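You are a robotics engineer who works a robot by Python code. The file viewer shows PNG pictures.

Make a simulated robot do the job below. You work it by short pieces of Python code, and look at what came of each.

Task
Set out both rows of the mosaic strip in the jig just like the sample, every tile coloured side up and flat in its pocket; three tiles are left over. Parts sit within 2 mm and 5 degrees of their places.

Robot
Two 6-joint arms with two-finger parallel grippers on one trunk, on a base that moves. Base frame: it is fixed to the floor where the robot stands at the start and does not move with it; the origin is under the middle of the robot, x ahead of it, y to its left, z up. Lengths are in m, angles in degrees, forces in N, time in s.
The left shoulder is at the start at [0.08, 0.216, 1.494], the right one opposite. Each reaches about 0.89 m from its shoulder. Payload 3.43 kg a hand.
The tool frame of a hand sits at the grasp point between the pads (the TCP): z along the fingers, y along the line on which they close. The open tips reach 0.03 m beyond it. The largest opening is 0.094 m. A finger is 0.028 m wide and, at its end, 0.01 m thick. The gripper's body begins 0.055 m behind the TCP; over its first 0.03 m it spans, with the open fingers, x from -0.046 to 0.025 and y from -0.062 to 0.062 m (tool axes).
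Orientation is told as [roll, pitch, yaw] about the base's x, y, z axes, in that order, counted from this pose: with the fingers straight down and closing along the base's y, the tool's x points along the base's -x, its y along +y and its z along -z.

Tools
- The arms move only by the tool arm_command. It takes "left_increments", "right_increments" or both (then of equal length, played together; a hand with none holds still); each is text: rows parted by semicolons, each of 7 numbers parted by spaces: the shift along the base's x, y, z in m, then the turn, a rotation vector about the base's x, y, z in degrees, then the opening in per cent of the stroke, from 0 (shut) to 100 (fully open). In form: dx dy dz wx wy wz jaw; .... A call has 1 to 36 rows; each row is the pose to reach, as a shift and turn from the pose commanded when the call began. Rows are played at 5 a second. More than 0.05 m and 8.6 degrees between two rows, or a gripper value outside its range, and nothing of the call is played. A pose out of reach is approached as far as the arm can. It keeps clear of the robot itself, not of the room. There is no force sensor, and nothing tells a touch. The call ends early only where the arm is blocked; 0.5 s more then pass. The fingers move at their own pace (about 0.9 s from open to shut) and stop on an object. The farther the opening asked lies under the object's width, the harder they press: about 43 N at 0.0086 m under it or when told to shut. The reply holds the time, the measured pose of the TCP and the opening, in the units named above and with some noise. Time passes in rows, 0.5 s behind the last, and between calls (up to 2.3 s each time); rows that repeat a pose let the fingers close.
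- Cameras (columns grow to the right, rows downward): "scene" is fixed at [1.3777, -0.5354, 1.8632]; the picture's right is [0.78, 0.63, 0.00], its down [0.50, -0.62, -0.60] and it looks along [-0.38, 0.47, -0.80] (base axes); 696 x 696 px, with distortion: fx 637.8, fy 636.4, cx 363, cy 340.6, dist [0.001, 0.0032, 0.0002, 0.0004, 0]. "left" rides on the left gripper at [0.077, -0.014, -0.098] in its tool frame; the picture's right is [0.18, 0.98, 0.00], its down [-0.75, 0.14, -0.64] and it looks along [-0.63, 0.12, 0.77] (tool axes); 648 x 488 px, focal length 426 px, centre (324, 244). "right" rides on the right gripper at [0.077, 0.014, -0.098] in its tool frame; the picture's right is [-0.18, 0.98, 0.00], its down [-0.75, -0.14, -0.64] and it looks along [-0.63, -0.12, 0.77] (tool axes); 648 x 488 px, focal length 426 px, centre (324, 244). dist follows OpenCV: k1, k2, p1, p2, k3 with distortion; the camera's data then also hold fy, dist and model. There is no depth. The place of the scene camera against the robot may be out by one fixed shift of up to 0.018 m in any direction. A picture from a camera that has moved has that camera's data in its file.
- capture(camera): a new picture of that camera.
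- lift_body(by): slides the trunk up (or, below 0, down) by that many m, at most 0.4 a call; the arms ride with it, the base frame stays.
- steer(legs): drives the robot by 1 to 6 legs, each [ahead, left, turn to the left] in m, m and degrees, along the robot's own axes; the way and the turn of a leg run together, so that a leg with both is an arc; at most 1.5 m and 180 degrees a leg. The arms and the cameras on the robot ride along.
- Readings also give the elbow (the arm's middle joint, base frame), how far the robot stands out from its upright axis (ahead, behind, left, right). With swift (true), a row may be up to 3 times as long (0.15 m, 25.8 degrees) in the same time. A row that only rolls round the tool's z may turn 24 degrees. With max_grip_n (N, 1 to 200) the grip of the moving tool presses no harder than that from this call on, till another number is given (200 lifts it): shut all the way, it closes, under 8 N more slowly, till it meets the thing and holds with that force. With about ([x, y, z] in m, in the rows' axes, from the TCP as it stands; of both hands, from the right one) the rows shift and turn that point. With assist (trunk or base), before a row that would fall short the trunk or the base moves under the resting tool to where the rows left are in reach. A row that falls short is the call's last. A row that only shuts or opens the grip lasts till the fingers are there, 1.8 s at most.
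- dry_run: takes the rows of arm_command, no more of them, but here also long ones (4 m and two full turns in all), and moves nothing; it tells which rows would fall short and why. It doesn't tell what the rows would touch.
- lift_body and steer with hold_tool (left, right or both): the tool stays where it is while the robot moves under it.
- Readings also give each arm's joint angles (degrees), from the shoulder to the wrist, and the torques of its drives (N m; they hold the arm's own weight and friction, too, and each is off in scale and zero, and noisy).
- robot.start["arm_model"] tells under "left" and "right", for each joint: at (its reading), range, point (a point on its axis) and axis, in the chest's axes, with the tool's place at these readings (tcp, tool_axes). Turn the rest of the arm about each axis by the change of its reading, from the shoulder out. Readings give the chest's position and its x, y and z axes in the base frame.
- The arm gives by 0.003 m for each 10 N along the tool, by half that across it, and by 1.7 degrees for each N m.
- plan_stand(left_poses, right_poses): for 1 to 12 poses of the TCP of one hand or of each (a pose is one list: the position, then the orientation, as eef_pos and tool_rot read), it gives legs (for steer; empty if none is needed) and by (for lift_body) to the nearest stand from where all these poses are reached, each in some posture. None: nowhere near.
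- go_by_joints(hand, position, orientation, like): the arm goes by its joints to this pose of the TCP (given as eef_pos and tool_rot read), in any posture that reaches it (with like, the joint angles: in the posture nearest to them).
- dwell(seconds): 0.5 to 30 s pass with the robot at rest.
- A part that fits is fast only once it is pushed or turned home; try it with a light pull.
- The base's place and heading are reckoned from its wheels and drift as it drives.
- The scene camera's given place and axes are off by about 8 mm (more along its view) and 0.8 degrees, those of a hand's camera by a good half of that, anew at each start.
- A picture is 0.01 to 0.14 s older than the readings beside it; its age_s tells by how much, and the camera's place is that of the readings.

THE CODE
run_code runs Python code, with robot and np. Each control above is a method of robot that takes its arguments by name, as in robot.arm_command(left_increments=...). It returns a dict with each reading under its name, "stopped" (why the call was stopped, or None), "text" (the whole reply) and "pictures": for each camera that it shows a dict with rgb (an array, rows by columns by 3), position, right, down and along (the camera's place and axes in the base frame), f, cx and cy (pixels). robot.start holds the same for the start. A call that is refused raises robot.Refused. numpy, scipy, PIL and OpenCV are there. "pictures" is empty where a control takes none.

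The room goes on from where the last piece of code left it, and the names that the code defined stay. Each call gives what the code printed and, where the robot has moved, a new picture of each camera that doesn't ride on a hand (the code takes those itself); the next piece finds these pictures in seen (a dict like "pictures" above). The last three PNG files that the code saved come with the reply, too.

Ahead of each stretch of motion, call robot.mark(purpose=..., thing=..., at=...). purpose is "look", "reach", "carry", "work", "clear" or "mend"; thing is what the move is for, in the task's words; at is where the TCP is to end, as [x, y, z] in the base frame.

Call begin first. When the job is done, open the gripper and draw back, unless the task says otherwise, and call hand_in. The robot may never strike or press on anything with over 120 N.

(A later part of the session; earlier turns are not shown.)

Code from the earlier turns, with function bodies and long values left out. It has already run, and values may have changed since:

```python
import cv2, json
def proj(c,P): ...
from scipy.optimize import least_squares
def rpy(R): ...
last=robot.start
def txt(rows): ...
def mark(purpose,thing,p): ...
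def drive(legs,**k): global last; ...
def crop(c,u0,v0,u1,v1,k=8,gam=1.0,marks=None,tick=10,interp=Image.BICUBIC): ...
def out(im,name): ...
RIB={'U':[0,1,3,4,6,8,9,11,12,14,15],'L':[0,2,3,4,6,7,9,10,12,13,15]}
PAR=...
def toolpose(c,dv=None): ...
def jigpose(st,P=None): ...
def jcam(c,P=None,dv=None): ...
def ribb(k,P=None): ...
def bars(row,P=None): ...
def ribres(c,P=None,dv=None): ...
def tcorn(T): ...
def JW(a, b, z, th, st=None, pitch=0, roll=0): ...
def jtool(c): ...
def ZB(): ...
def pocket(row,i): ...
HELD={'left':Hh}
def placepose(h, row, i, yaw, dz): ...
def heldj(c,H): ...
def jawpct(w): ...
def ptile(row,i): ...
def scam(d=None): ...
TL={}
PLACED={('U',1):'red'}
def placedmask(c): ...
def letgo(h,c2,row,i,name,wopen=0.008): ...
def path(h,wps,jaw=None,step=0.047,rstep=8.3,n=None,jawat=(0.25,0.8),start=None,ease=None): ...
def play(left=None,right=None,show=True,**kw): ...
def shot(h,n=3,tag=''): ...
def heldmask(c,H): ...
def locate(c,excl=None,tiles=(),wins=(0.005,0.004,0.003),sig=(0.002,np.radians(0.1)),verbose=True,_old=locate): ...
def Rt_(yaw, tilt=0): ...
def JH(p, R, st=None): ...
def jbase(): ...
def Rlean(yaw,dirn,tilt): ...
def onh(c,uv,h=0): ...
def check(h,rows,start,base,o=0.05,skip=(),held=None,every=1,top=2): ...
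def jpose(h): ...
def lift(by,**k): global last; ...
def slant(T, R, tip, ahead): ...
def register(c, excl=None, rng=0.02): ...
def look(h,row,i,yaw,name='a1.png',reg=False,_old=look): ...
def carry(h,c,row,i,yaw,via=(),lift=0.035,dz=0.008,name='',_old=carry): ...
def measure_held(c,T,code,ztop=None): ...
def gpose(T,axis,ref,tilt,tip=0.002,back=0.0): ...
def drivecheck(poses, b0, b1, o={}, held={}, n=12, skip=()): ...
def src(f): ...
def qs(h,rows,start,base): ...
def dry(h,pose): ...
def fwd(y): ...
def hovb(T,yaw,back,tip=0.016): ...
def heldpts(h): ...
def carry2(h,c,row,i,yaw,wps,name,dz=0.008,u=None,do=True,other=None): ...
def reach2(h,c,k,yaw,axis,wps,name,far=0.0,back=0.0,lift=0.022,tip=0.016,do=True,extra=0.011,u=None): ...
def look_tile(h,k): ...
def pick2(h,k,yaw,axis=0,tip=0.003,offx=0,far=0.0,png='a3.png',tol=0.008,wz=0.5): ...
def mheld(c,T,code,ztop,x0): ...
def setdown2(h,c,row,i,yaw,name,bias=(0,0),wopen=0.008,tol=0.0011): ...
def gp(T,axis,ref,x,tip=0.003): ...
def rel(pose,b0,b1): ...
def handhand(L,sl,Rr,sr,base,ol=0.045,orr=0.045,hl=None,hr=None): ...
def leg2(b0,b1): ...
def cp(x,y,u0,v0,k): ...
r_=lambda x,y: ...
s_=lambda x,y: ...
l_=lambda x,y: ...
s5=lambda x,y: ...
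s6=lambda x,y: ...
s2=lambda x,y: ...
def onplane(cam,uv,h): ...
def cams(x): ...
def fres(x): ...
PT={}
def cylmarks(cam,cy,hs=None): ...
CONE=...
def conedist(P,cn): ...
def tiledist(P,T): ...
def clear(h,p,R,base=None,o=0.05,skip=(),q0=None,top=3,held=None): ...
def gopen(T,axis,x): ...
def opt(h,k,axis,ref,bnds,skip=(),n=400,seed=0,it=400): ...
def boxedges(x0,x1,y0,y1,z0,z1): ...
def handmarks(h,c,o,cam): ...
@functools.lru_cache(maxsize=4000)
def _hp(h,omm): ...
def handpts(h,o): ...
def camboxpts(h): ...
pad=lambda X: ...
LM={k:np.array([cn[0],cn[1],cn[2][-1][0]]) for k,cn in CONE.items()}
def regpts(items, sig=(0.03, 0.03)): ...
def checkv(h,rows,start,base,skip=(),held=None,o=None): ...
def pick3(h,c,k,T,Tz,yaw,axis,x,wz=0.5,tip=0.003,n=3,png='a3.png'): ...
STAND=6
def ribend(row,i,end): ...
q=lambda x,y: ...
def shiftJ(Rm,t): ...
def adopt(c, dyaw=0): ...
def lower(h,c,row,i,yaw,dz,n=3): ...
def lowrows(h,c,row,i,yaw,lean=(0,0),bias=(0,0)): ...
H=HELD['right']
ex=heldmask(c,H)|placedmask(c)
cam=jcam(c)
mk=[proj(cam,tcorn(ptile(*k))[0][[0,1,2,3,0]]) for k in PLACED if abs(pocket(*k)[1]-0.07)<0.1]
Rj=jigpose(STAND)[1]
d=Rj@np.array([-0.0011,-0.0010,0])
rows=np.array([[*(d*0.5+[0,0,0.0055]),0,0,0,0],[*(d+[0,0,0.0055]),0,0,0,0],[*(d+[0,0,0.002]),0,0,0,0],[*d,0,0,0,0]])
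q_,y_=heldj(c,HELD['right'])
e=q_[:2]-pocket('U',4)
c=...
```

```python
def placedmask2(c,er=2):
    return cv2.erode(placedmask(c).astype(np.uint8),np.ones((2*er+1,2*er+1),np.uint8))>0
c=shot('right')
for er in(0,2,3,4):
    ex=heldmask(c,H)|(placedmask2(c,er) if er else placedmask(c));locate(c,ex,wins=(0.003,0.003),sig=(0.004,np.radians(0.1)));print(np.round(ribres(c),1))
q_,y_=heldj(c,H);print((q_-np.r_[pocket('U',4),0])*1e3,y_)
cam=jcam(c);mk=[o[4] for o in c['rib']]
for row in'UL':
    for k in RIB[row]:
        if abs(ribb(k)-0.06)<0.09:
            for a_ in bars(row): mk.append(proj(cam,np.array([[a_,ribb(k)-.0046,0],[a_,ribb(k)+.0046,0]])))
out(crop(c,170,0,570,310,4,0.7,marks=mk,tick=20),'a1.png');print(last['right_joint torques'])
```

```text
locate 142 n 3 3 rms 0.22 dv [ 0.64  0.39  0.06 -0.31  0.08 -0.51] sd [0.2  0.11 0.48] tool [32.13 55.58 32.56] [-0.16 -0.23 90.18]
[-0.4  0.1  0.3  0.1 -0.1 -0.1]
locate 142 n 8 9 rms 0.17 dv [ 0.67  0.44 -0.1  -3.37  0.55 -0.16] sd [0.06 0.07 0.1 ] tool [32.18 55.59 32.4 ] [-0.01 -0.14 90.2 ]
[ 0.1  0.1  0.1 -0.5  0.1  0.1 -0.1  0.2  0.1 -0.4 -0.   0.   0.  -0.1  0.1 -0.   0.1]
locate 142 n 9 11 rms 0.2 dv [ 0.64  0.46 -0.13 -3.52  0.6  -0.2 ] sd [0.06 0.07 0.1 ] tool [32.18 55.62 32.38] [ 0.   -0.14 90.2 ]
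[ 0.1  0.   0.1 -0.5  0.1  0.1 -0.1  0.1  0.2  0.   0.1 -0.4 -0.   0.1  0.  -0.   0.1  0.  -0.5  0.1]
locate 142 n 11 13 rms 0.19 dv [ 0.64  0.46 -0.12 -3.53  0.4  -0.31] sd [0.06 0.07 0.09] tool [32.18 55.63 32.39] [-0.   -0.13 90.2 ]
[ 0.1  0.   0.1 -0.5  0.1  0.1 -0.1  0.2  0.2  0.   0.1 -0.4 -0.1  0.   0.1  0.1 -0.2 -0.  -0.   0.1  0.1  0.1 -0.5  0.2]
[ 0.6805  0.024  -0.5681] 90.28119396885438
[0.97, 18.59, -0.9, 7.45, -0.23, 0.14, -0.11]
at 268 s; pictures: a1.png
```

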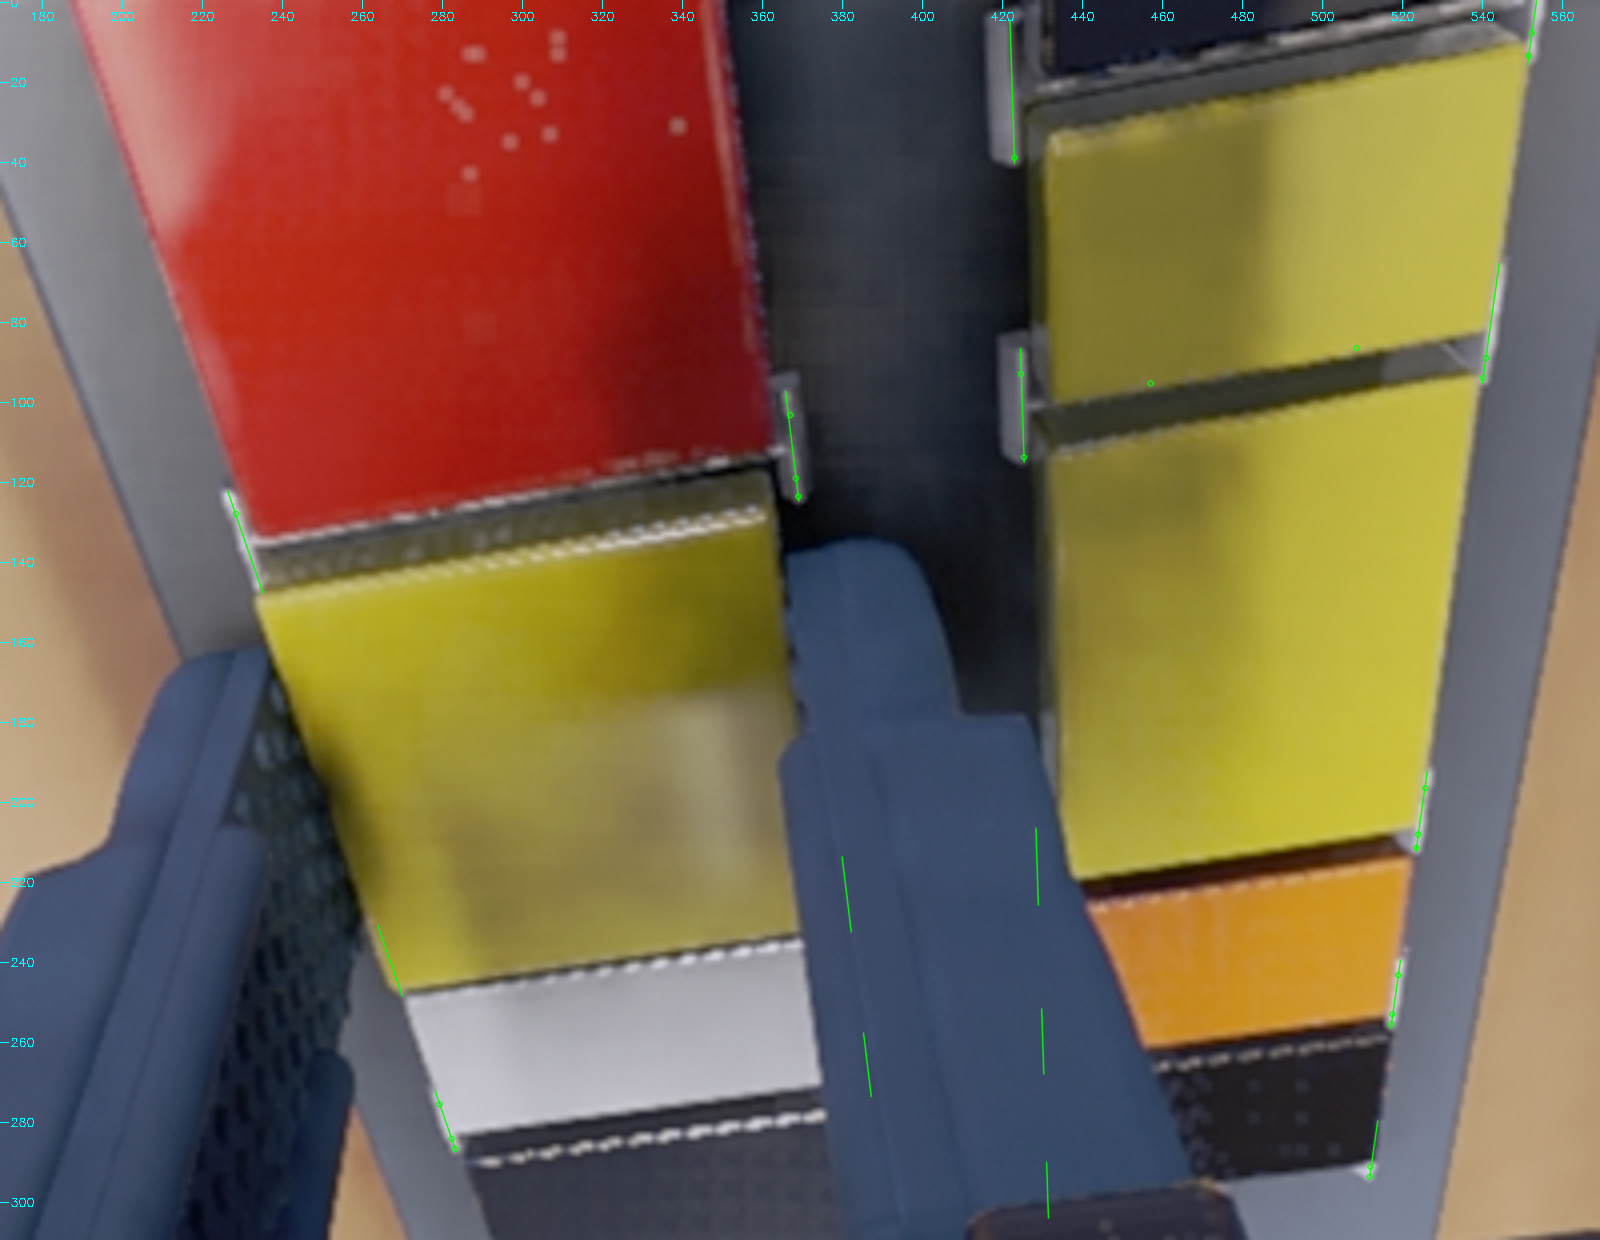

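```python
if '_pm0' not in globals(): _pm0=placedmask
def placedmask(c): return cv2.erode(_pm0(c).astype(np.uint8),np.ones((5,5),np.uint8))>0
d=Rj@np.array([-0.0005,0.0002,-0.0024])
mark('carry','yellow tile',placepose('right','U',4,90,-0.003)[0])
play(right=np.array([[*d,0,0,0,0]]))
c=look('right','U',4,90);q_,y_=heldj(c,HELD['right']);e=q_[:2]-pocket('U',4)
if np.abs(e).max()<0.0011 and q_[2]<-0.0012: c=letgo('right',c,'U',4,'yellow tile');cU4=c
else: print('NOT RELEASED')
```

```text
right 1 rows ab [0.5114 0.0469 0.8655] rpy [ -0.02  -0.19 141.92] open 0.0416 read-cam [-0.0003 -0.0009  0.0006] chest z 1.3763 t 268.6
locate 143 n 5 1 rms 0.46 dv [ 1.07 -0.17  1.74  0.29  1.12 -0.22] sd [0.11 0.24 0.42] tool [31.28 55.31 32.22] [-0.05 -0.28 90.2 ]
in hand now dx 0.07 dth -0.29 rms 0.20 n 10 | bottom off centre [-0.19 -0.21] z -0.73 yaw 0.29
NOT RELEASED
at 269 s; pictures: scene, a1.png
```

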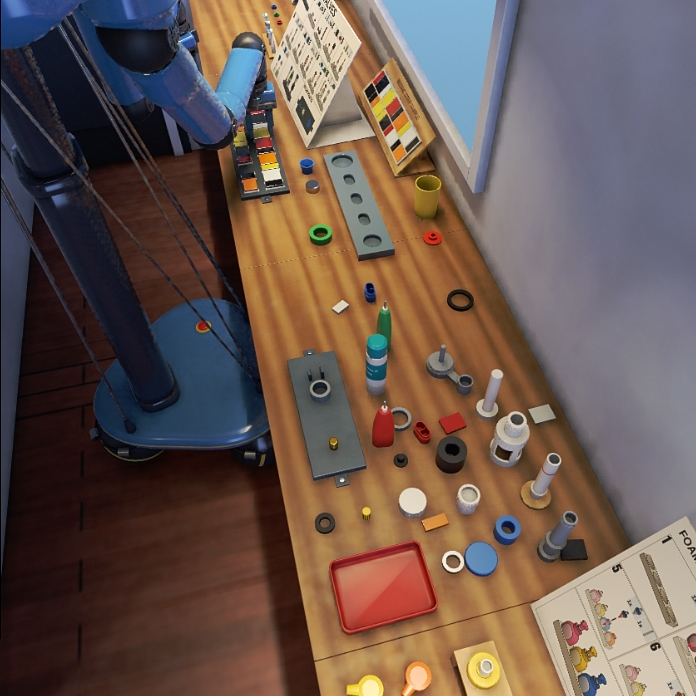

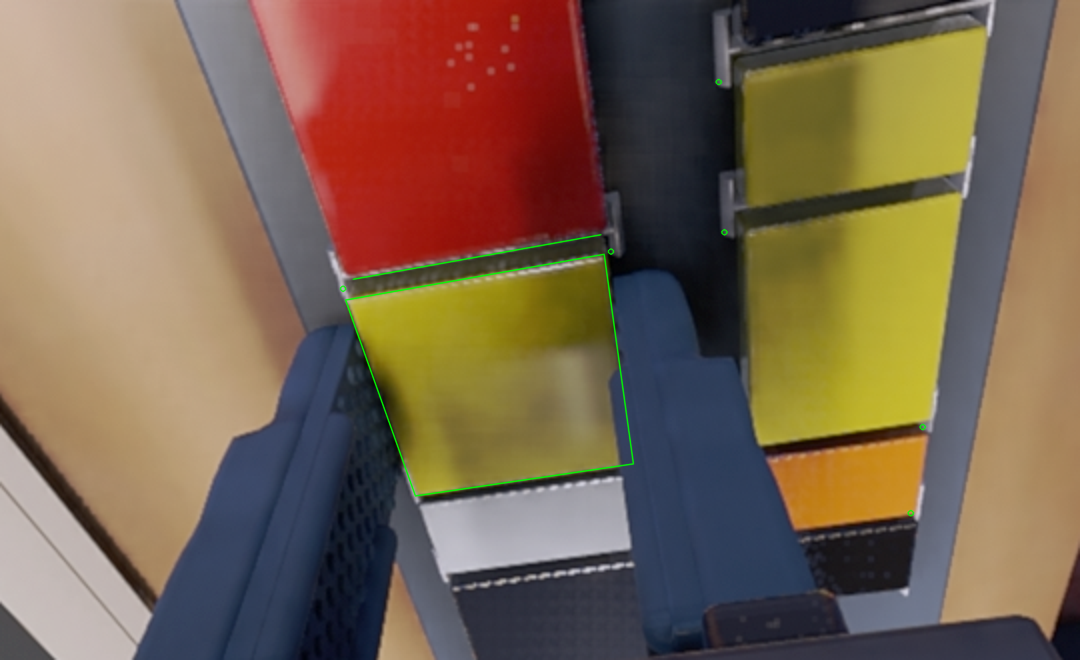

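```python
_loc0=locate.__defaults__[-1] if '_loc0' not in globals() else _loc0
def locate(c,excl=None,tiles=(),wins=None,sig=(0.003,np.radians(0.1)),verbose=True,span=(-0.0012,0,0.0012)):
    d0=c['dv'].copy();best=None;starts=[(d0,(0.005,0.004,0.003))]+[(d0+[x,y,0,0,0,0],(0.003,0.003,0.003)) for x in span for y in span]
    for d,w in starts:
        c['dv']=d.copy()
        try: _loc0(c,excl,tiles,w,sig,False);r=np.abs(ribres(c))
        except Exception: continue
        sc=np.sum(np.exp(-(r/0.4)**2))
        if best is None or sc>best[0]: best=(sc,c['dv'].copy())
    c['dv']=best[1];return _loc0(c,excl,tiles,(0.003,),sig,verbose)
c=look('right','U',4,90);q_,y_=heldj(c,HELD['right']);e=q_[:2]-pocket('U',4)
if np.abs(e).max()<0.0011 and q_[2]<-0.0012: c=letgo('right',c,'U',4,'yellow tile');cU4=c
else: print('NOT RELEASED')
```

```text
locate 144 n 9 10 rms 0.29 dv [ 1.39  0.41  0.32 -0.69  0.4   0.29] sd [0.09 0.08 0.21] tool [31.93 55.42 30.8 ] [-0.03 -0.21 90.23]
in hand now dx 0.07 dth -0.29 rms 0.20 n 10 | bottom off centre [ 0.45 -0.14] z -2.15 yaw 0.32
right 1 rows ab [0.5114 0.0471 0.8656] rpy [  0.08  -0.24 141.86] open 0.0491 read-cam [ 0.0001 -0.     -0.0001] chest z 1.3763 t 269.5
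locate 145 n 7 9 rms 0.85 dv [ 2.1   0.66  0.   -0.11  0.63 -0.64] sd [0.09 0.08 0.21] tool [32.99 55.35 30.26] [ 0.05 -0.29 90.12]
set: off [0.34 0.32] 0.03 rms 0.06 8
at 269 s; pictures: scene, a1.png, a2.png
```

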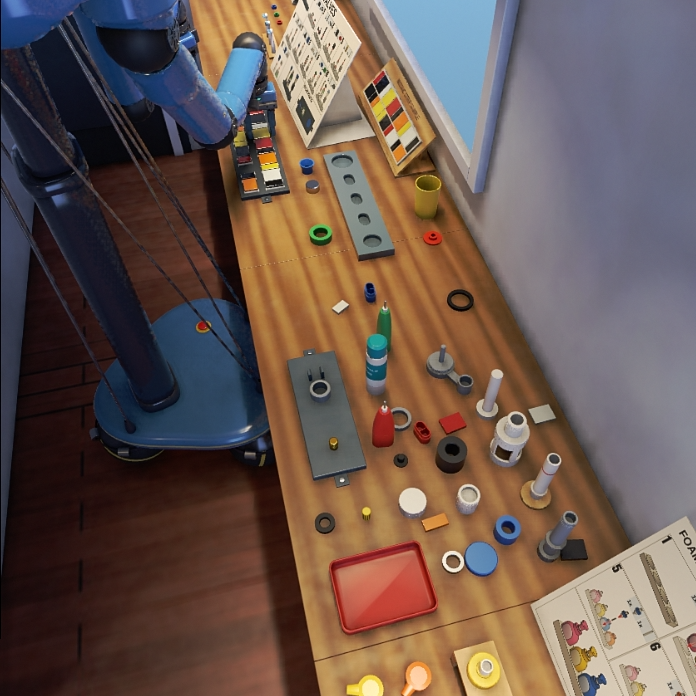

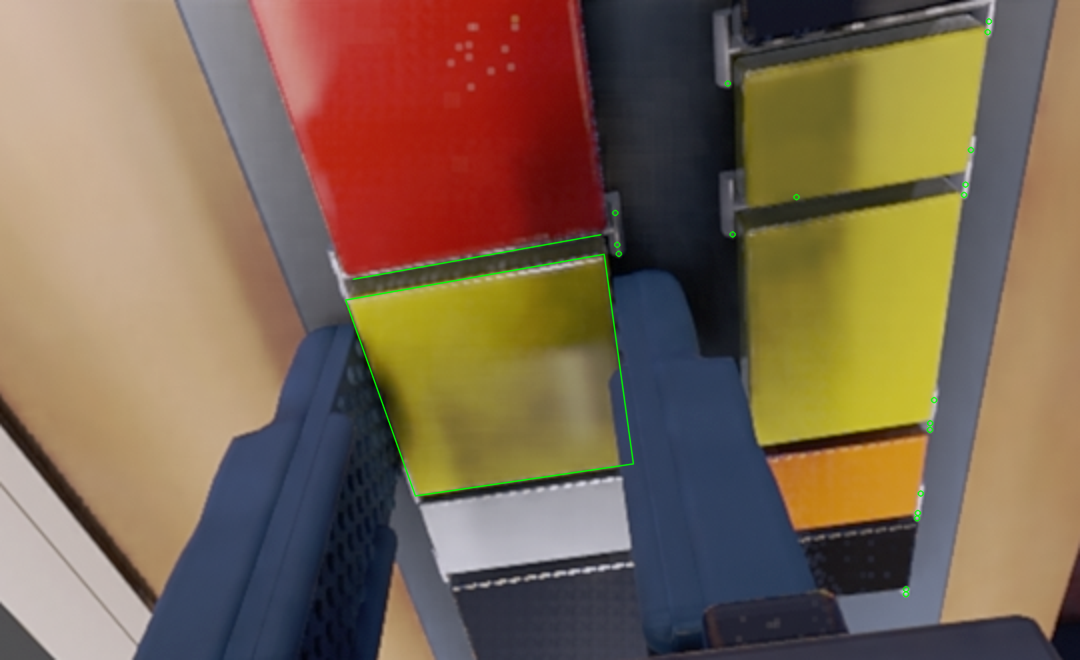

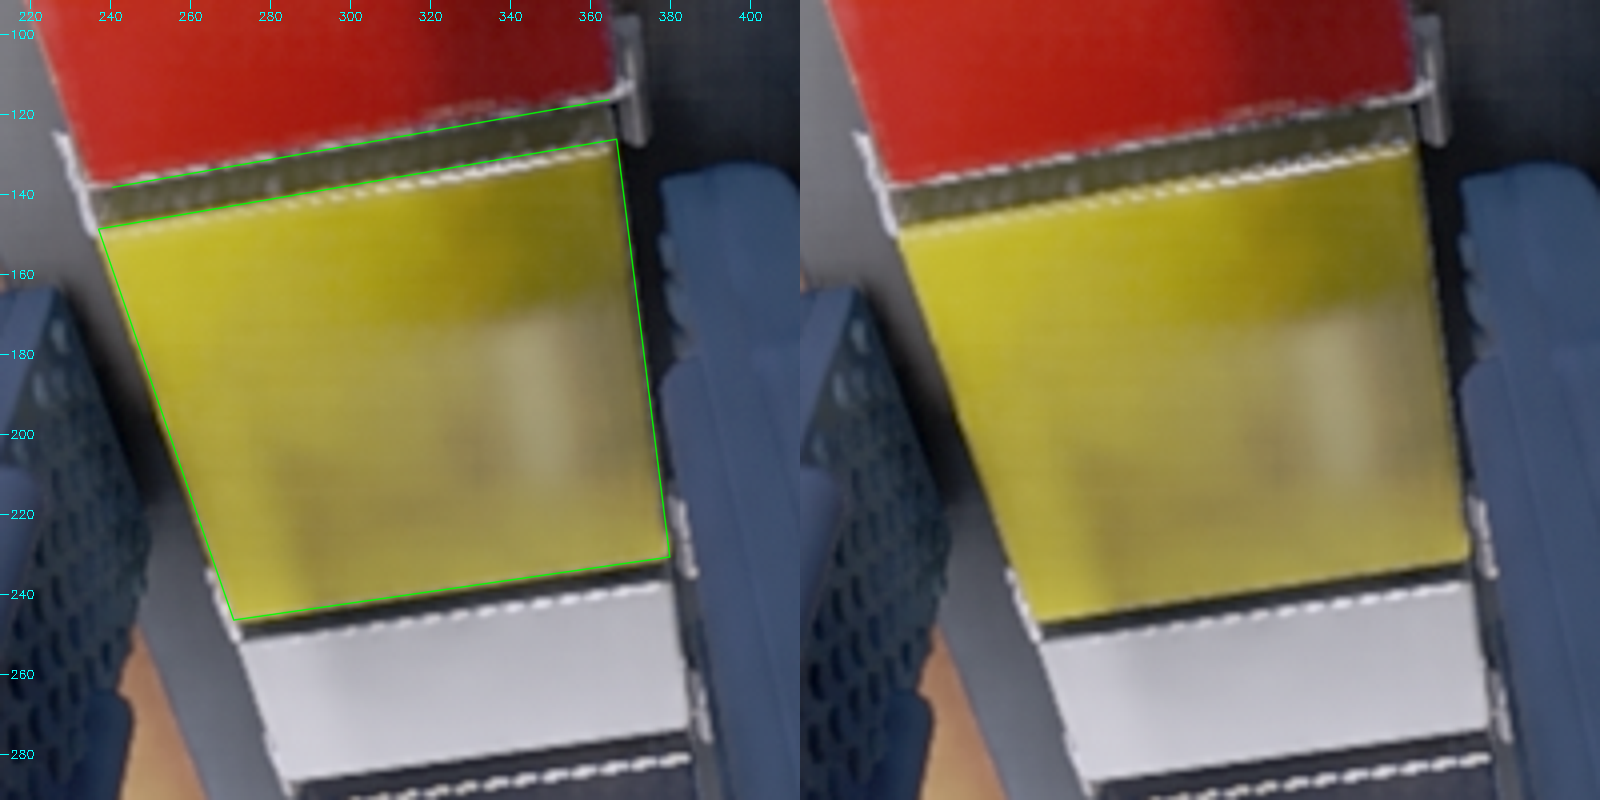

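```python
jb=jbase();C3=(-0.292,-1.04,4,jb[3]);C3e=(-0.287,-1.04,4,jb[3])
X20=opt('right',20,1,-12,[(-6,6),(-6,2),(-18,0),(0,24)],n=400)
X18=opt('left',18,1,2,[(-6,6),(0,20),(0,7),(-8,8)])
p20,R20=gp(TL[20],1,-12,X20);p18,R18=gp(TL[18],1,2,X18)
for db in(-0.02,0,0.02):
    b=(C3e[0],C3e[1]+db,4,jb[3]);print(clear('right',p20,R20,b,gopen(TL[20],1,X20),(20,)),clear('left',p18,R18,b,gopen(TL[18],1,X18)))
trR3=((0.17,-1.165,0.23),Rt_(-10,35));pR=rel(trR3,C3,jb);print(pR[0],rpy(pR[1]))
mid=(-0.31,-0.64,9,jb[3]);pl=jpose('left')
drivecheck({'left':pl,'right':pR},jb,mid,n=20);drivecheck({'left':rel(pl,jb,mid),'right':rel(trR3,C3,mid)},mid,C3,n=25)
p,R=jtool(cU4)
wr=[JW(p[0],p[1],p[2]+0.022,90),JH((0.055,-0.02,0.095),Rlean(78,55,5)),JH((0.12,-0.17,0.165),Rlean(42,30,20)),JH(*pR)]
Rr=path('right',wr,jawpct(0.06),start=toolpose(cU4));check('right',Rr,toolpose(cU4),jb,0.05);print(qs('right',Rr,toolpose(cU4),jb));print(robot.dry_run(right_increments=txt(Rr))['text'])
```

```text
right 20 axis 1 ref -12 dpsi,tilt,back,dy [ -4.4  -1.7 -17.7  24. ] open 92 [(20, 'tube', 'bracket'), (22, 'wall', 'box'), (27, 'ringpost', 'cam'), (39, 'board2', 'fingers'), (92, 'wedge2', 'fingers')]
left 18 axis 1 ref 2 dpsi,tilt,back,dy [-2.6 15.9  4.3  6.7] open 55 [(17, 'valve', 'cam'), (18, 'whitepost', 'ring'), (25, 'wall', 'box'), (71, 'blackcyl', 'cam'), (84, 'pinside', 'body')]
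([(20, 'tube', 'bracket'), (22, 'wall', 'box'), (27, 'ringpost', 'cam')], array([ -7.,  43.,   0.,  39.,   1., -84.,  28.]), np.float64(0.0)) ([(17, 'valve', 'cam'), (18, 'whitepost', 'ring'), (25, 'wall', 'box')], array([-12.,  38.,   0.,  48.,  -2., -70.,   8.]), np.float64(0.0))
([(20, 'tube', 'bracket'), (22, 'wall', 'box'), (27, 'ringpost', 'cam')], array([ -5.,  42.,   0.,  41.,   1., -85.,  26.]), np.float64(0.0)) ([(17, 'valve', 'cam'), (18, 'whitepost', 'ring'), (25, 'wall', 'box')], array([-14.,  39.,   0.,  46.,  -3., -69.,  10.]), np.float64(0.0))
([(20, 'tube', 'bracket'), (22, 'wall', 'box'), (27, 'ringpost', 'cam')], array([ -3.,  41.,   0.,  43.,   1., -86.,  24.]), np.float64(0.0)) ([(17, 'valve', 'cam'), (18, 'whitepost', 'ring'), (25, 'wall', 'box')], array([-16.,  40.,   0.,  44.,  -3., -69.,  13.]), np.float64(0.0))
[ 0.1843 -0.2861  0.23  ] [ -0.     -35.       0.3229]
left ((175, 'bluefun', 'fingers'), np.float64(0.95), array([-0.09 , -0.092,  0.099]), array([-0.308, -0.619]), np.float64(0.0)) end (177, 'bluefun', 'fingers') [-0.09  -0.114  0.099] max base a -0.293
right ((48, 'green', 'fingers'), np.float64(0.84), array([ 0.167, -0.655,  0.23 ]), array([-0.305, -0.578]), np.float64(0.0)) end (48, 'green', 'fingers') [ 0.161 -0.724  0.23 ] max base a -0.293
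left ((161, 'bluecap', 'fingers'), np.float64(1.0), array([-0.027, -0.535,  0.099]), array([-0.292, -1.04 ]), np.float64(0.0)) end (161, 'bluecap', 'fingers') [-0.027 -0.535  0.099] max base a -0.292
right ((48, 'green', 'fingers'), np.float64(0.0), array([ 0.161, -0.724,  0.23 ]), array([-0.31, -0.64]), np.float64(0.0)) end (120, 'tube', 'fingers') [ 0.17  -1.165  0.23 ] max base a -0.292
right worst (62, 'bluefun', 'fingers') (74, 'board1', 'fingers') row 3 of 17 [ 0.062 -0.039  0.103] | max ik err 0.0 | end (145, 'bench', 'arm') [ -19.   -2.    0.  138.  -19. -105.   23.]
[[  33   55   65  -54   29    0   70    0  -99  -22    0]
 [  37   39   80  -53   26    0   78    0 -102  -19    0]
 [  50   -6   91  -50   19    0   90   -1 -105  -16    0]
 [  62  -39  103  -47   14    0   99   -1 -107  -13    0]
 [  74  -69  116  -44   11    0  106   -2 -108  -10    0]
 [  86  -97  129  -41    7    0  113   -3 -108   -7    0]
 [  98 -124  142  -38    5    0  118   -4 -108   -4    0]
 [ 109 -148  154  -35    3    0  123   -5 -108   -1    0]
 [ 121 -171  166  -32    1    0  126   -6 -108    2    0]
 [ 132 -193  177  -29    0    0  129   -8 -108    5    0]
 [ 142 -213  188  -27   -1    0  132  -10 -107    8    0]
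 [ 153 -233  198  -24   -2    0  134  -12 -107   11    0]
 [ 163 -251  209  -22   -2    0  136  -14 -106   14    0]
 [ 173 -268  219  -20   -2    0  137  -16 -106   18    0]
 [ 180 -280  226  -19   -2    0  138  -18 -105   21    0]
 [ 183 -285  229  -19   -2    0  138  -19 -105   22    0]
 [ 184 -286  230  -19   -2    0  138  -19 -105   23    0]]
every row is in reach
at 269 s; pictures: scene
```

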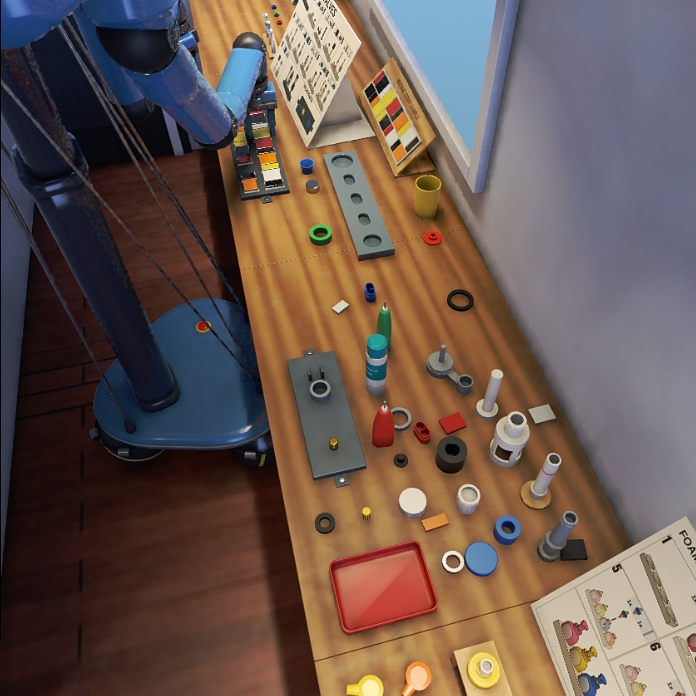

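```python
mark('clear','yellow tile',JH(*pR)[0]);play(right=Rr)
jb=jbase();mark('reach','black tile',JH(*trR3)[0])
drive([leg2(jb,mid),leg2(mid,(-0.295,-1.04,4))])
PAR['J7']=PAR['J6'].copy();STAND=7
print(jbase())
cl=shot('left');cr=shot('right')
def farmarks(c,ks=(18,20)):
    cam=jcam(c);return sum([cylmarks(cam,(cn[0],cn[1],*cn[2][-1]))[2:] for cn in CONE.values()],[])+[proj(cam,tcorn(TL[k])[0][[0,1,2,3,0]]) for k in ks]
out(crop(cr,0,0,648,380,3,0.7,marks=farmarks(cr),tick=20),'a1.png');out(crop(cl,0,0,648,380,2,0.7,tick=20),'a2.png')
```

```text
right 17 rows ab [ 0.6545 -0.2978  1.0493] rpy [ -0.12 -34.65  52.  ] open 0.0596 read-cam [-0.0003 -0.0007  0.0007] chest z 1.3763 t 273.3
stopped None base [0.951, -0.5082, 56.0] chest ab [ 0.1626 -1.071   1.3755] 56.104948032093844 t 279.1
(np.float64(-0.29079243533894916), np.float64(-1.0698374210303894), np.float64(4.399014068757538), np.float64(0.5548334732543561))
at 279 s; pictures: scene, a1.png, a2.png
```

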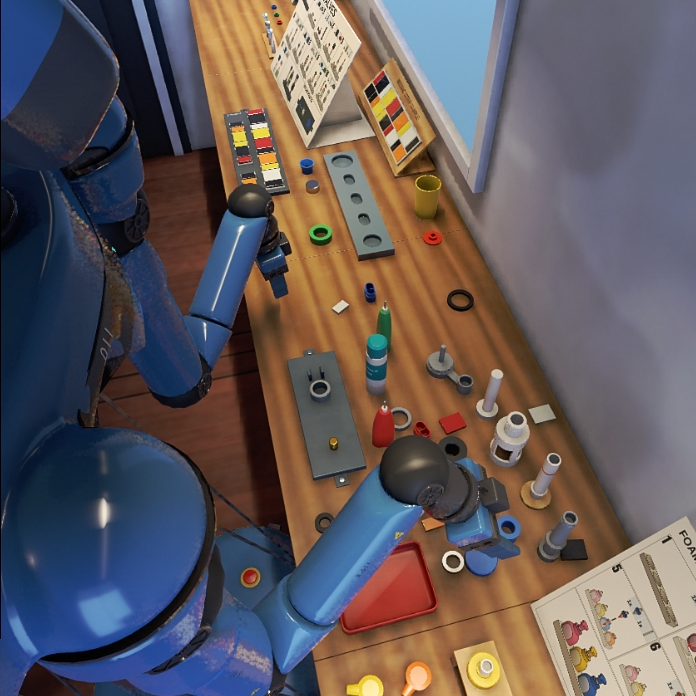

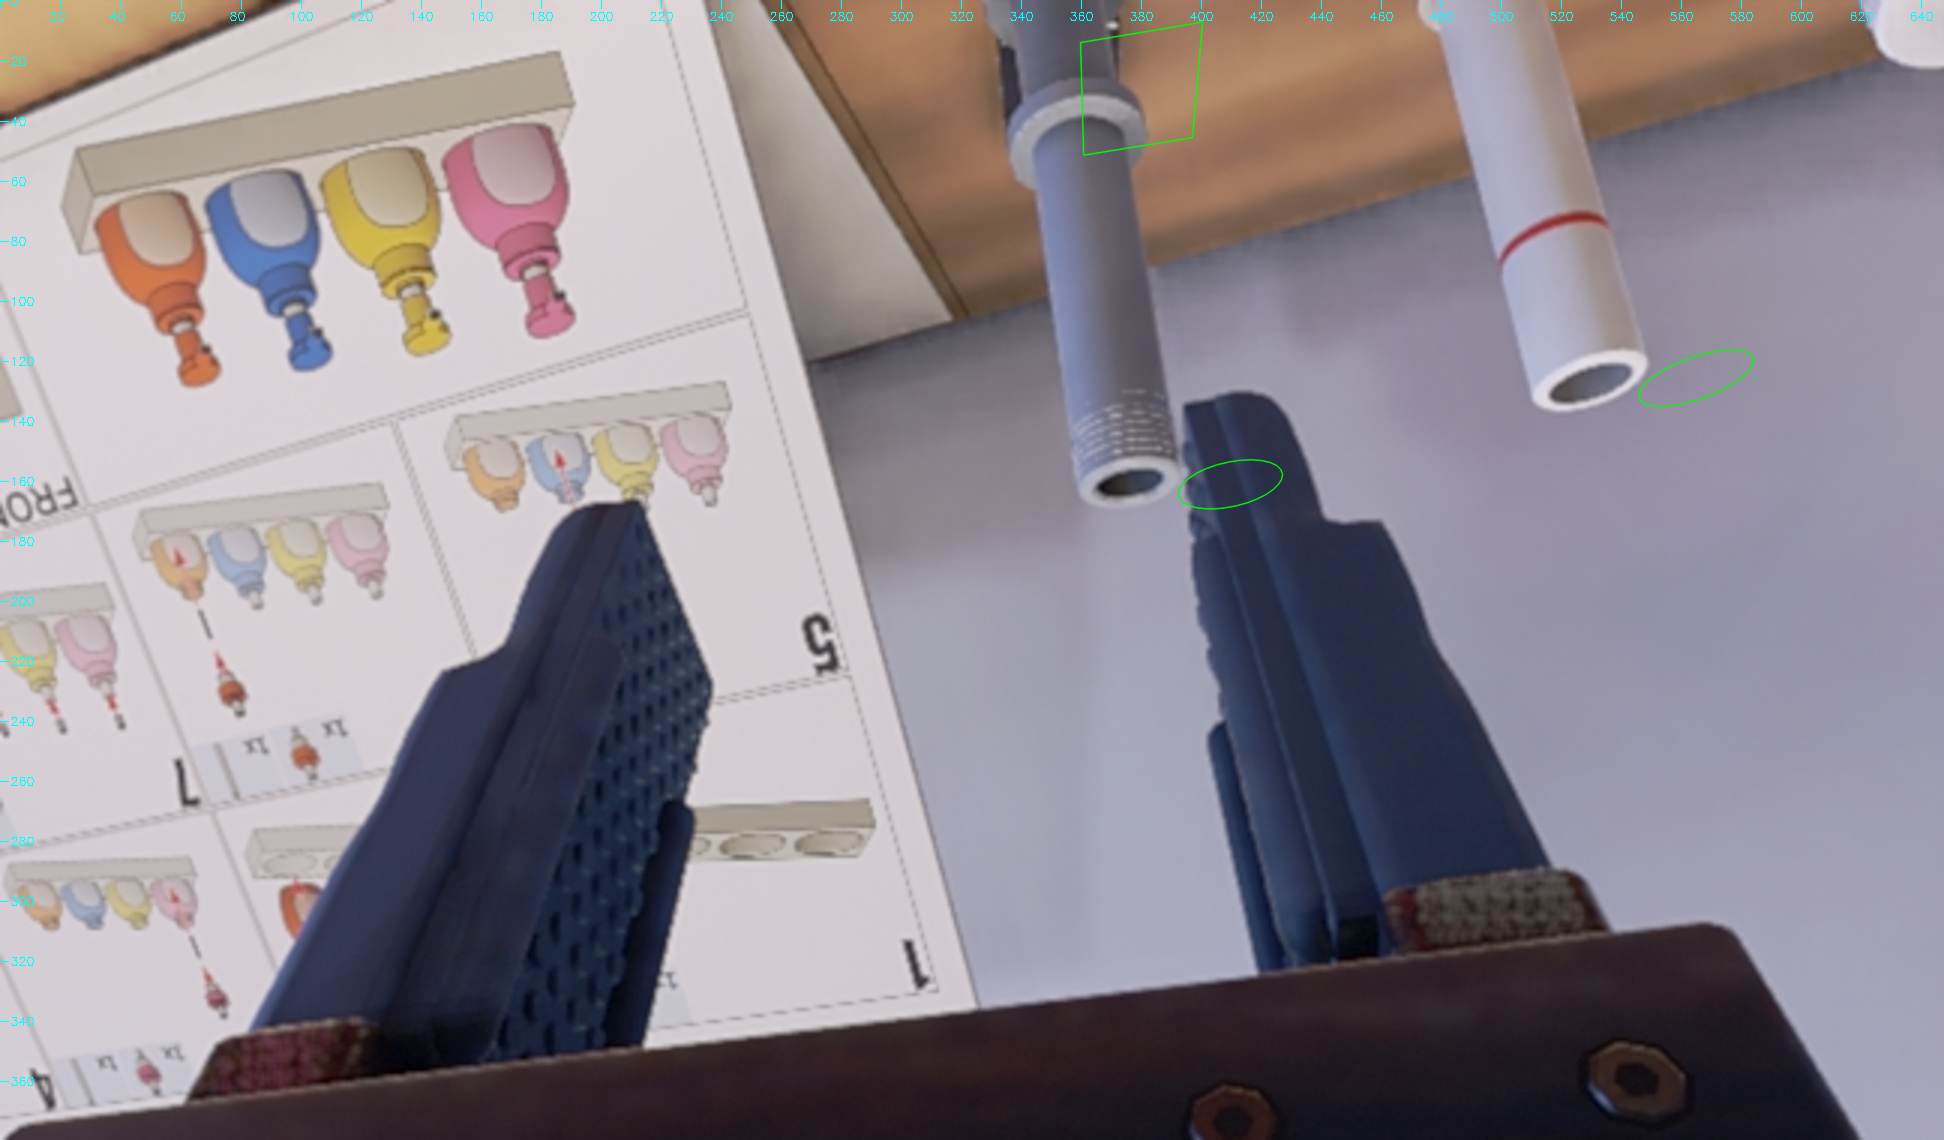

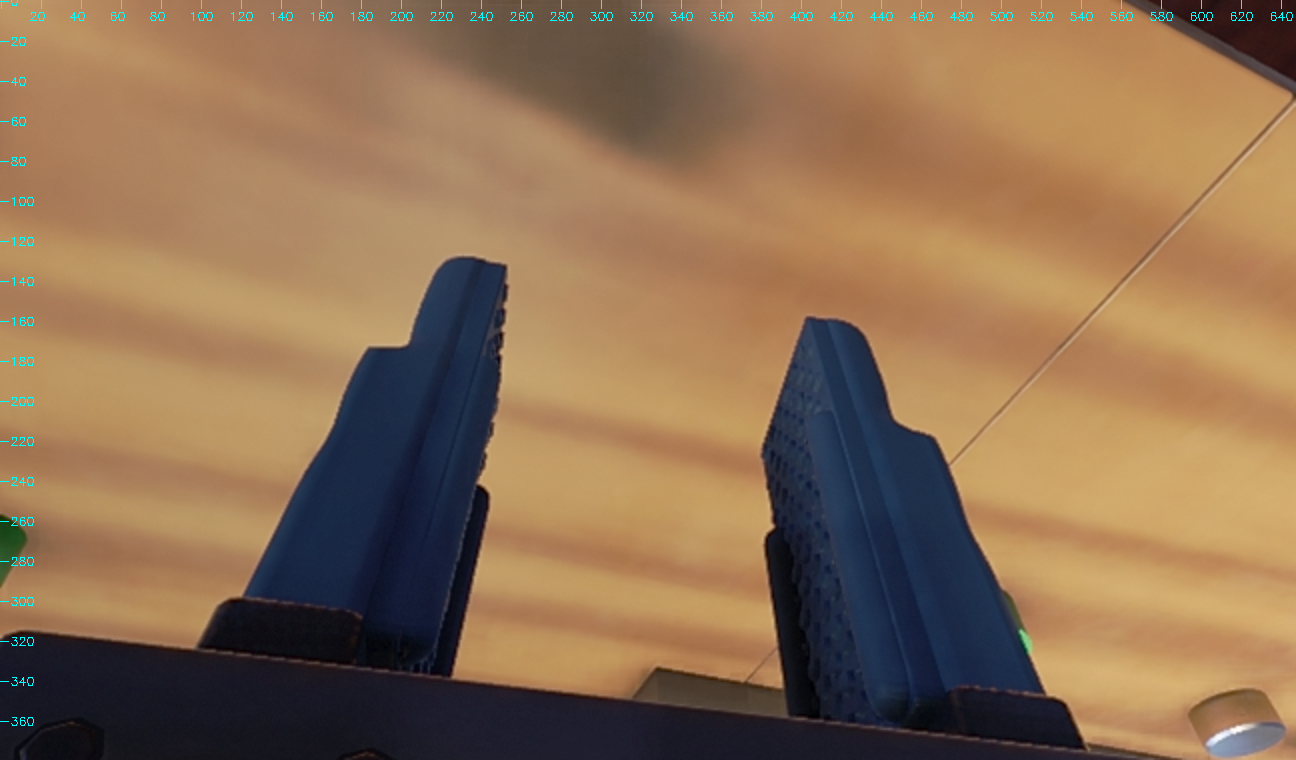

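```python
def regpts2(items,walls=(),sig=(0.03,0.012),aw=0.449):
    J0=PAR['J%d'%STAND].copy();ids=list({id(c_):c_ for c_,_,_,_ in items}.values())
    def f(x):
        P=dict(PAR);P['J%d'%STAND]=J0+[x[0],x[1],x[2],0,0,x[3]];r=[x[:2]/sig[0],x[2:3]/0.0007,x[3:4]/sig[1]]
        for j,c_ in enumerate(ids):
            d=x[4+6*j:10+6*j];cam=jcam(c_,P,d);r+=[d[:3]/0.0005,d[3:]/0.002]
            r+=[(proj(cam,np.array(p_)+[0,0,ZB()])-uv)/s_ for cc,p_,uv,s_ in items if cc is c_]
            r+=[[(onplane(cam,uv,0)[0]-aw)/0.0015] for cc,uv in walls if cc is c_]
        return np.concatenate(r)
    s_=least_squares(f,np.zeros(4+6*len(ids)),loss='soft_l1',x_scale=1e-3);x=s_.x;b0=jbase();PAR['J%d'%STAND]=J0+[x[0],x[1],x[2],0,0,x[3]]
    for j,c_ in enumerate(ids): c_['dv'][:]=x[4+6*j:10+6*j]
    print('res',np.round(s_.fun[4:],1),'base',np.round(b0,4),'->',np.round(jbase(),4))
q=lambda x,y:cp(x,y,0,0,3)
regpts2([(cr,LM['tube'],q(1129,481),.6),(cr,LM['ringpost'],q(1590,380),.6),(cr,PT['tubemid'],q(1078,145),1.0),(cl,(0.174,-0.451,0),cp(657,668,0,0,2),2.5)],[(cr,q(*z)) for z in((1000,308),(1170,267),(1600,140),(1870,62))])
ims=[robot.capture(camera='scene')['pictures']['scene']['rgb'].astype(float) for _ in range(6)]
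S1={'rgb':np.mean(ims,0).astype(np.uint8)}
a=crop(S1,215,180,335,300,7,0.6,marks=handmarks('left',cl,0.0466,scam())[:48],tick=0)
b=crop(S1,410,450,530,570,7,0.6,marks=handmarks('right',cr,0.0596,scam())[:48],tick=0)
out(np.hstack([a,b]),'a1.png');out(crop(cr,280,0,648,200,4,0.7,marks=farmarks(cr),tick=20),'a2.png')
```

```text
res [-0.2  0.1  1.1 -0.2  0.2  0.2  0.1  1.8  0.6  0.4 -0.5 -0.2 -0.   2.6  0.6  0.   0.1 -0.1 -0.1 -0.1 -0.  -0.1 -0.9 -0.3] base [-0.2908 -1.0698  4.399   0.5548] -> [-0.2846 -1.0556  4.956   0.5567]
at 279 s; pictures: a1.png, a2.png
```

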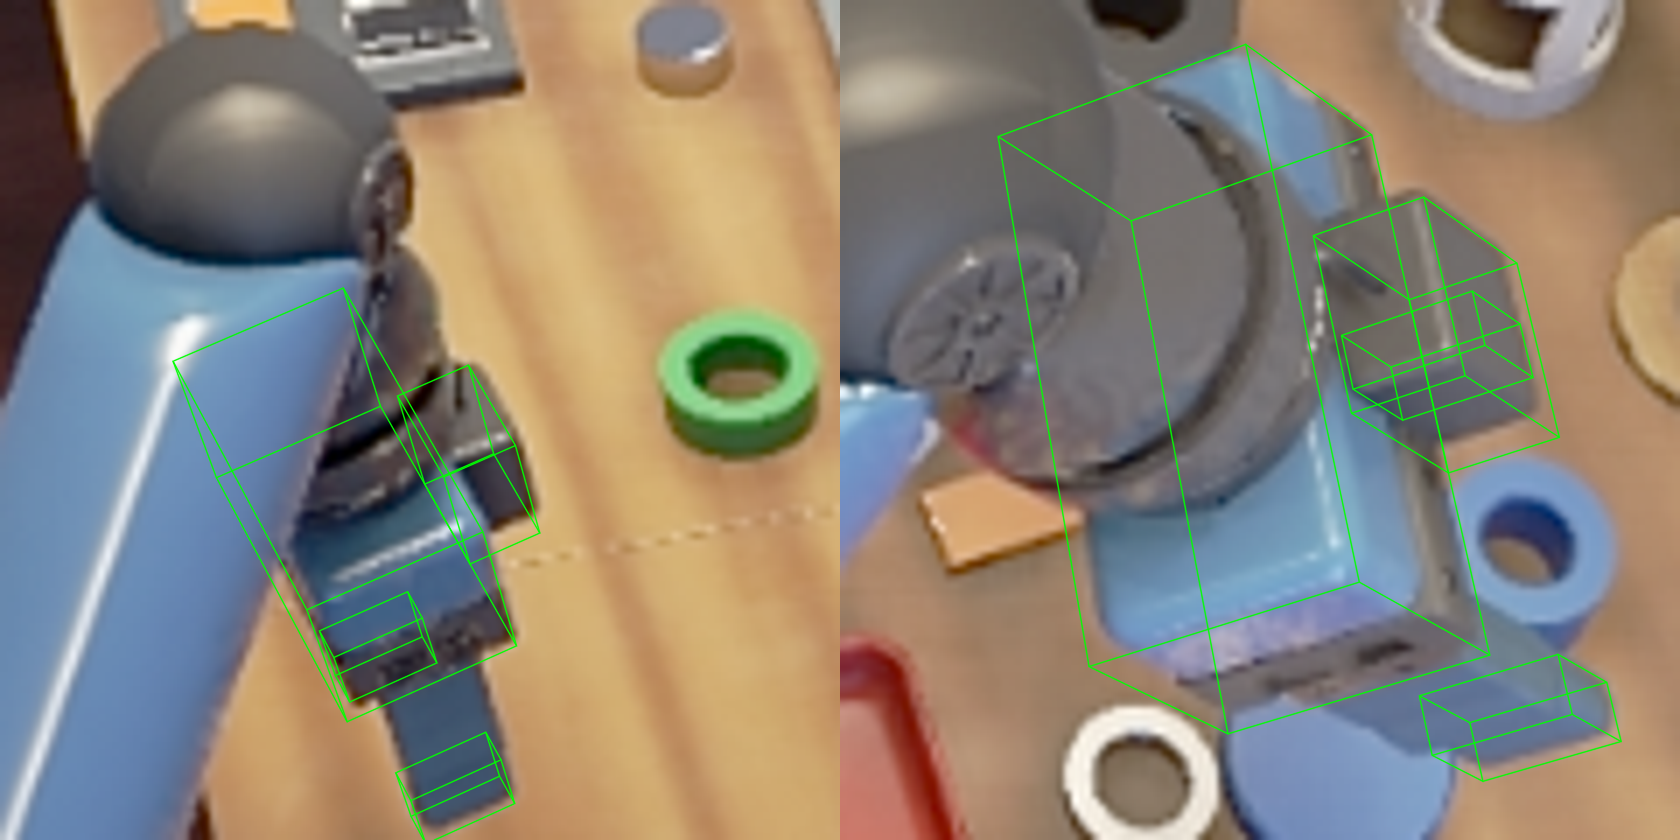

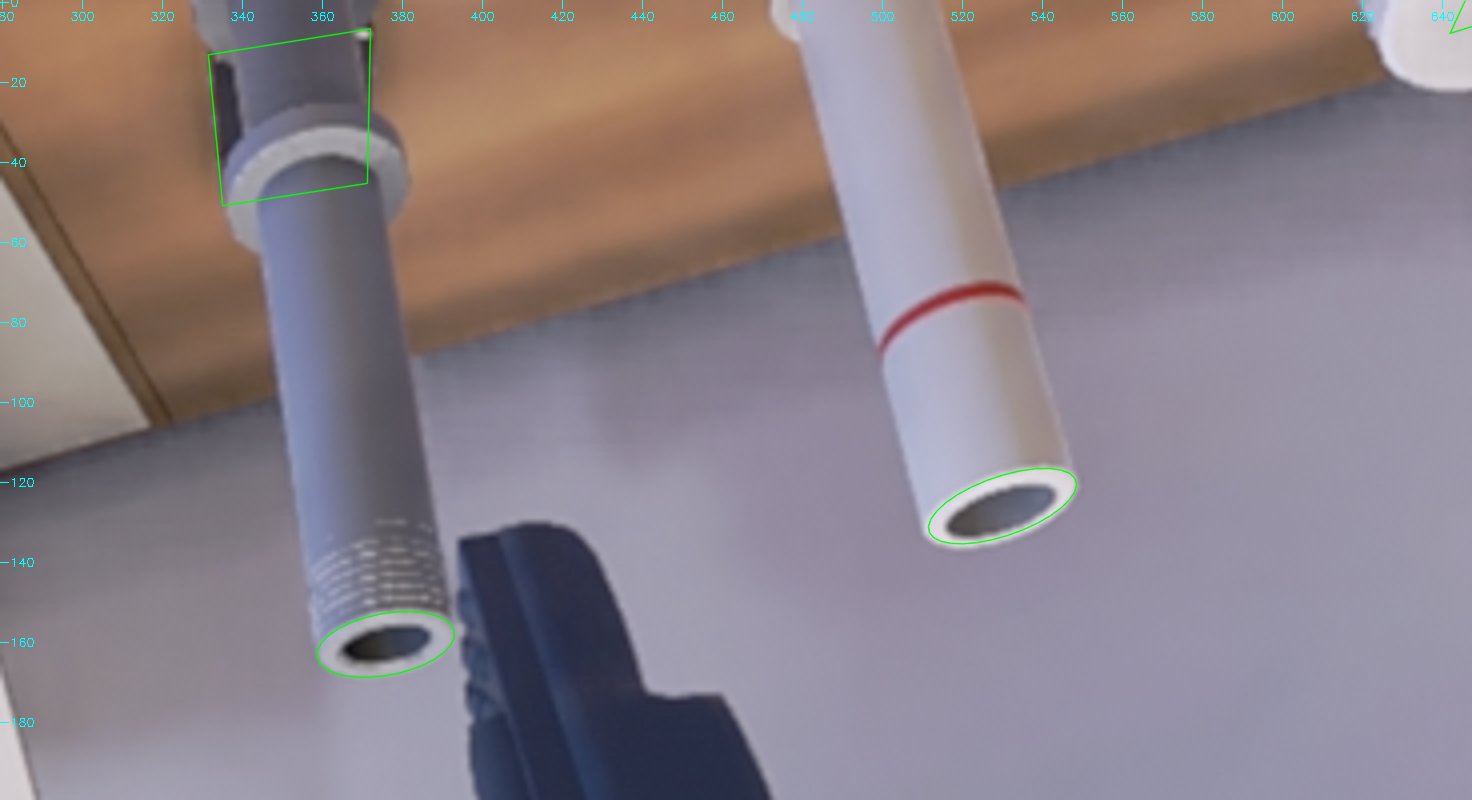

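```python
jb=jbase()
for X in((-5,-2.5,-13,22),(-6,-3,-12,22),(-5,-2,-13,23),(-7,-2,-13,22),(-7,-3,-12,20),(-8,-2,-12,22)):
    p,R=gp(TL[20],1,-12,X,0.0025);o=gopen(TL[20],1,X);print(X,round(o*1e3),clear('right',p,R,jb,o,(20,),top=4)[0])
for X in((-3,11,6,3),(-4,10,6,2),(-4,12,5,3),(-3,13,5,4),(-5,9,7,1),(-2,12,6,5)):
    p,R=gp(TL[18],1,2,X,0.0015);o=gopen(TL[18],1,X);print(X,round(o*1e3),clear('left',p,R,jb,o,top=4))
```

```text
(-5, -2.5, -13, 22) 88 [(16, 'tube', 'body'), (24, 'ringpost', 'fingers'), (25, 'wall', 'box'), (36, 'board2', 'forearm')]
(-6, -3, -12, 22) 89 [(16, 'tube', 'body'), (24, 'ringpost', 'fingers'), (25, 'wall', 'box'), (34, 'board2', 'forearm')]
(-5, -2, -13, 23) 90 [(16, 'tube', 'body'), (24, 'ringpost', 'fingers'), (26, 'wall', 'box'), (37, 'board2', 'fingers')]
(-7, -2, -13, 22) 90 [(15, 'tube', 'body'), (25, 'wall', 'box'), (26, 'ringpost', 'fingers'), (35, 'board2', 'fingers')]
(-7, -3, -12, 20) 86 [(16, 'tube', 'body'), (25, 'wall', 'box'), (27, 'ringpost', 'fingers'), (32, 'board2', 'forearm')]
(-8, -2, -12, 22) 91 [(14, 'tube', 'body'), (26, 'ringpost', 'cam'), (26, 'wall', 'box'), (34, 'board2', 'fingers')]
(-3, 11, 6, 3) 48 ([(13, 'valve', 'cam'), (18, 'wall', 'box'), (20, 'whitepost', 'cam'), (79, 'redbottle', 'elbow')], array([-13.,  44.,   0.,  37.,  -2., -70.,   8.]), np.float64(0.0))
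(-4, 10, 6, 2) 46 ([(14, 'valve', 'cam'), (16, 'wall', 'box'), (19, 'whitepost', 'cam'), (83, 'blackcyl', 'cam')], array([-13.,  46.,   0.,  34.,  -1., -70.,   7.]), np.float64(0.0))
(-4, 12, 5, 3) 48 ([(15, 'valve', 'cam'), (18, 'wall', 'box'), (18, 'whitepost', 'cam'), (75, 'redbottle', 'elbow')], array([-13.,  43.,   0.,  39.,  -2., -70.,   7.]), np.float64(0.0))
(-3, 13, 5, 4) 49 ([(14, 'valve', 'cam'), (19, 'whitepost', 'cam'), (20, 'wall', 'box'), (70, 'redbottle', 'elbow')], array([-13.,  42.,   0.,  41.,  -2., -70.,   8.]), np.float64(0.0))
(-5, 9, 7, 1) 45 ([(15, 'valve', 'cam'), (15, 'wall', 'box'), (19, 'whitepost', 'cam'), (84, 'blackcyl', 'cam')], array([-13.,  47.,   0.,  31.,  -1., -69.,   6.]), np.float64(0.0))
(-2, 12, 6, 5) 51 ([(13, 'valve', 'cam'), (20, 'wall', 'box'), (20, 'whitepost', 'cam'), (74, 'redbottle', 'elbow')], array([-13.,  43.,   0.,  39.,  -2., -70.,   9.]), np.float64(0.0))
at 279 s; pictures: none, as the robot has not moved
```

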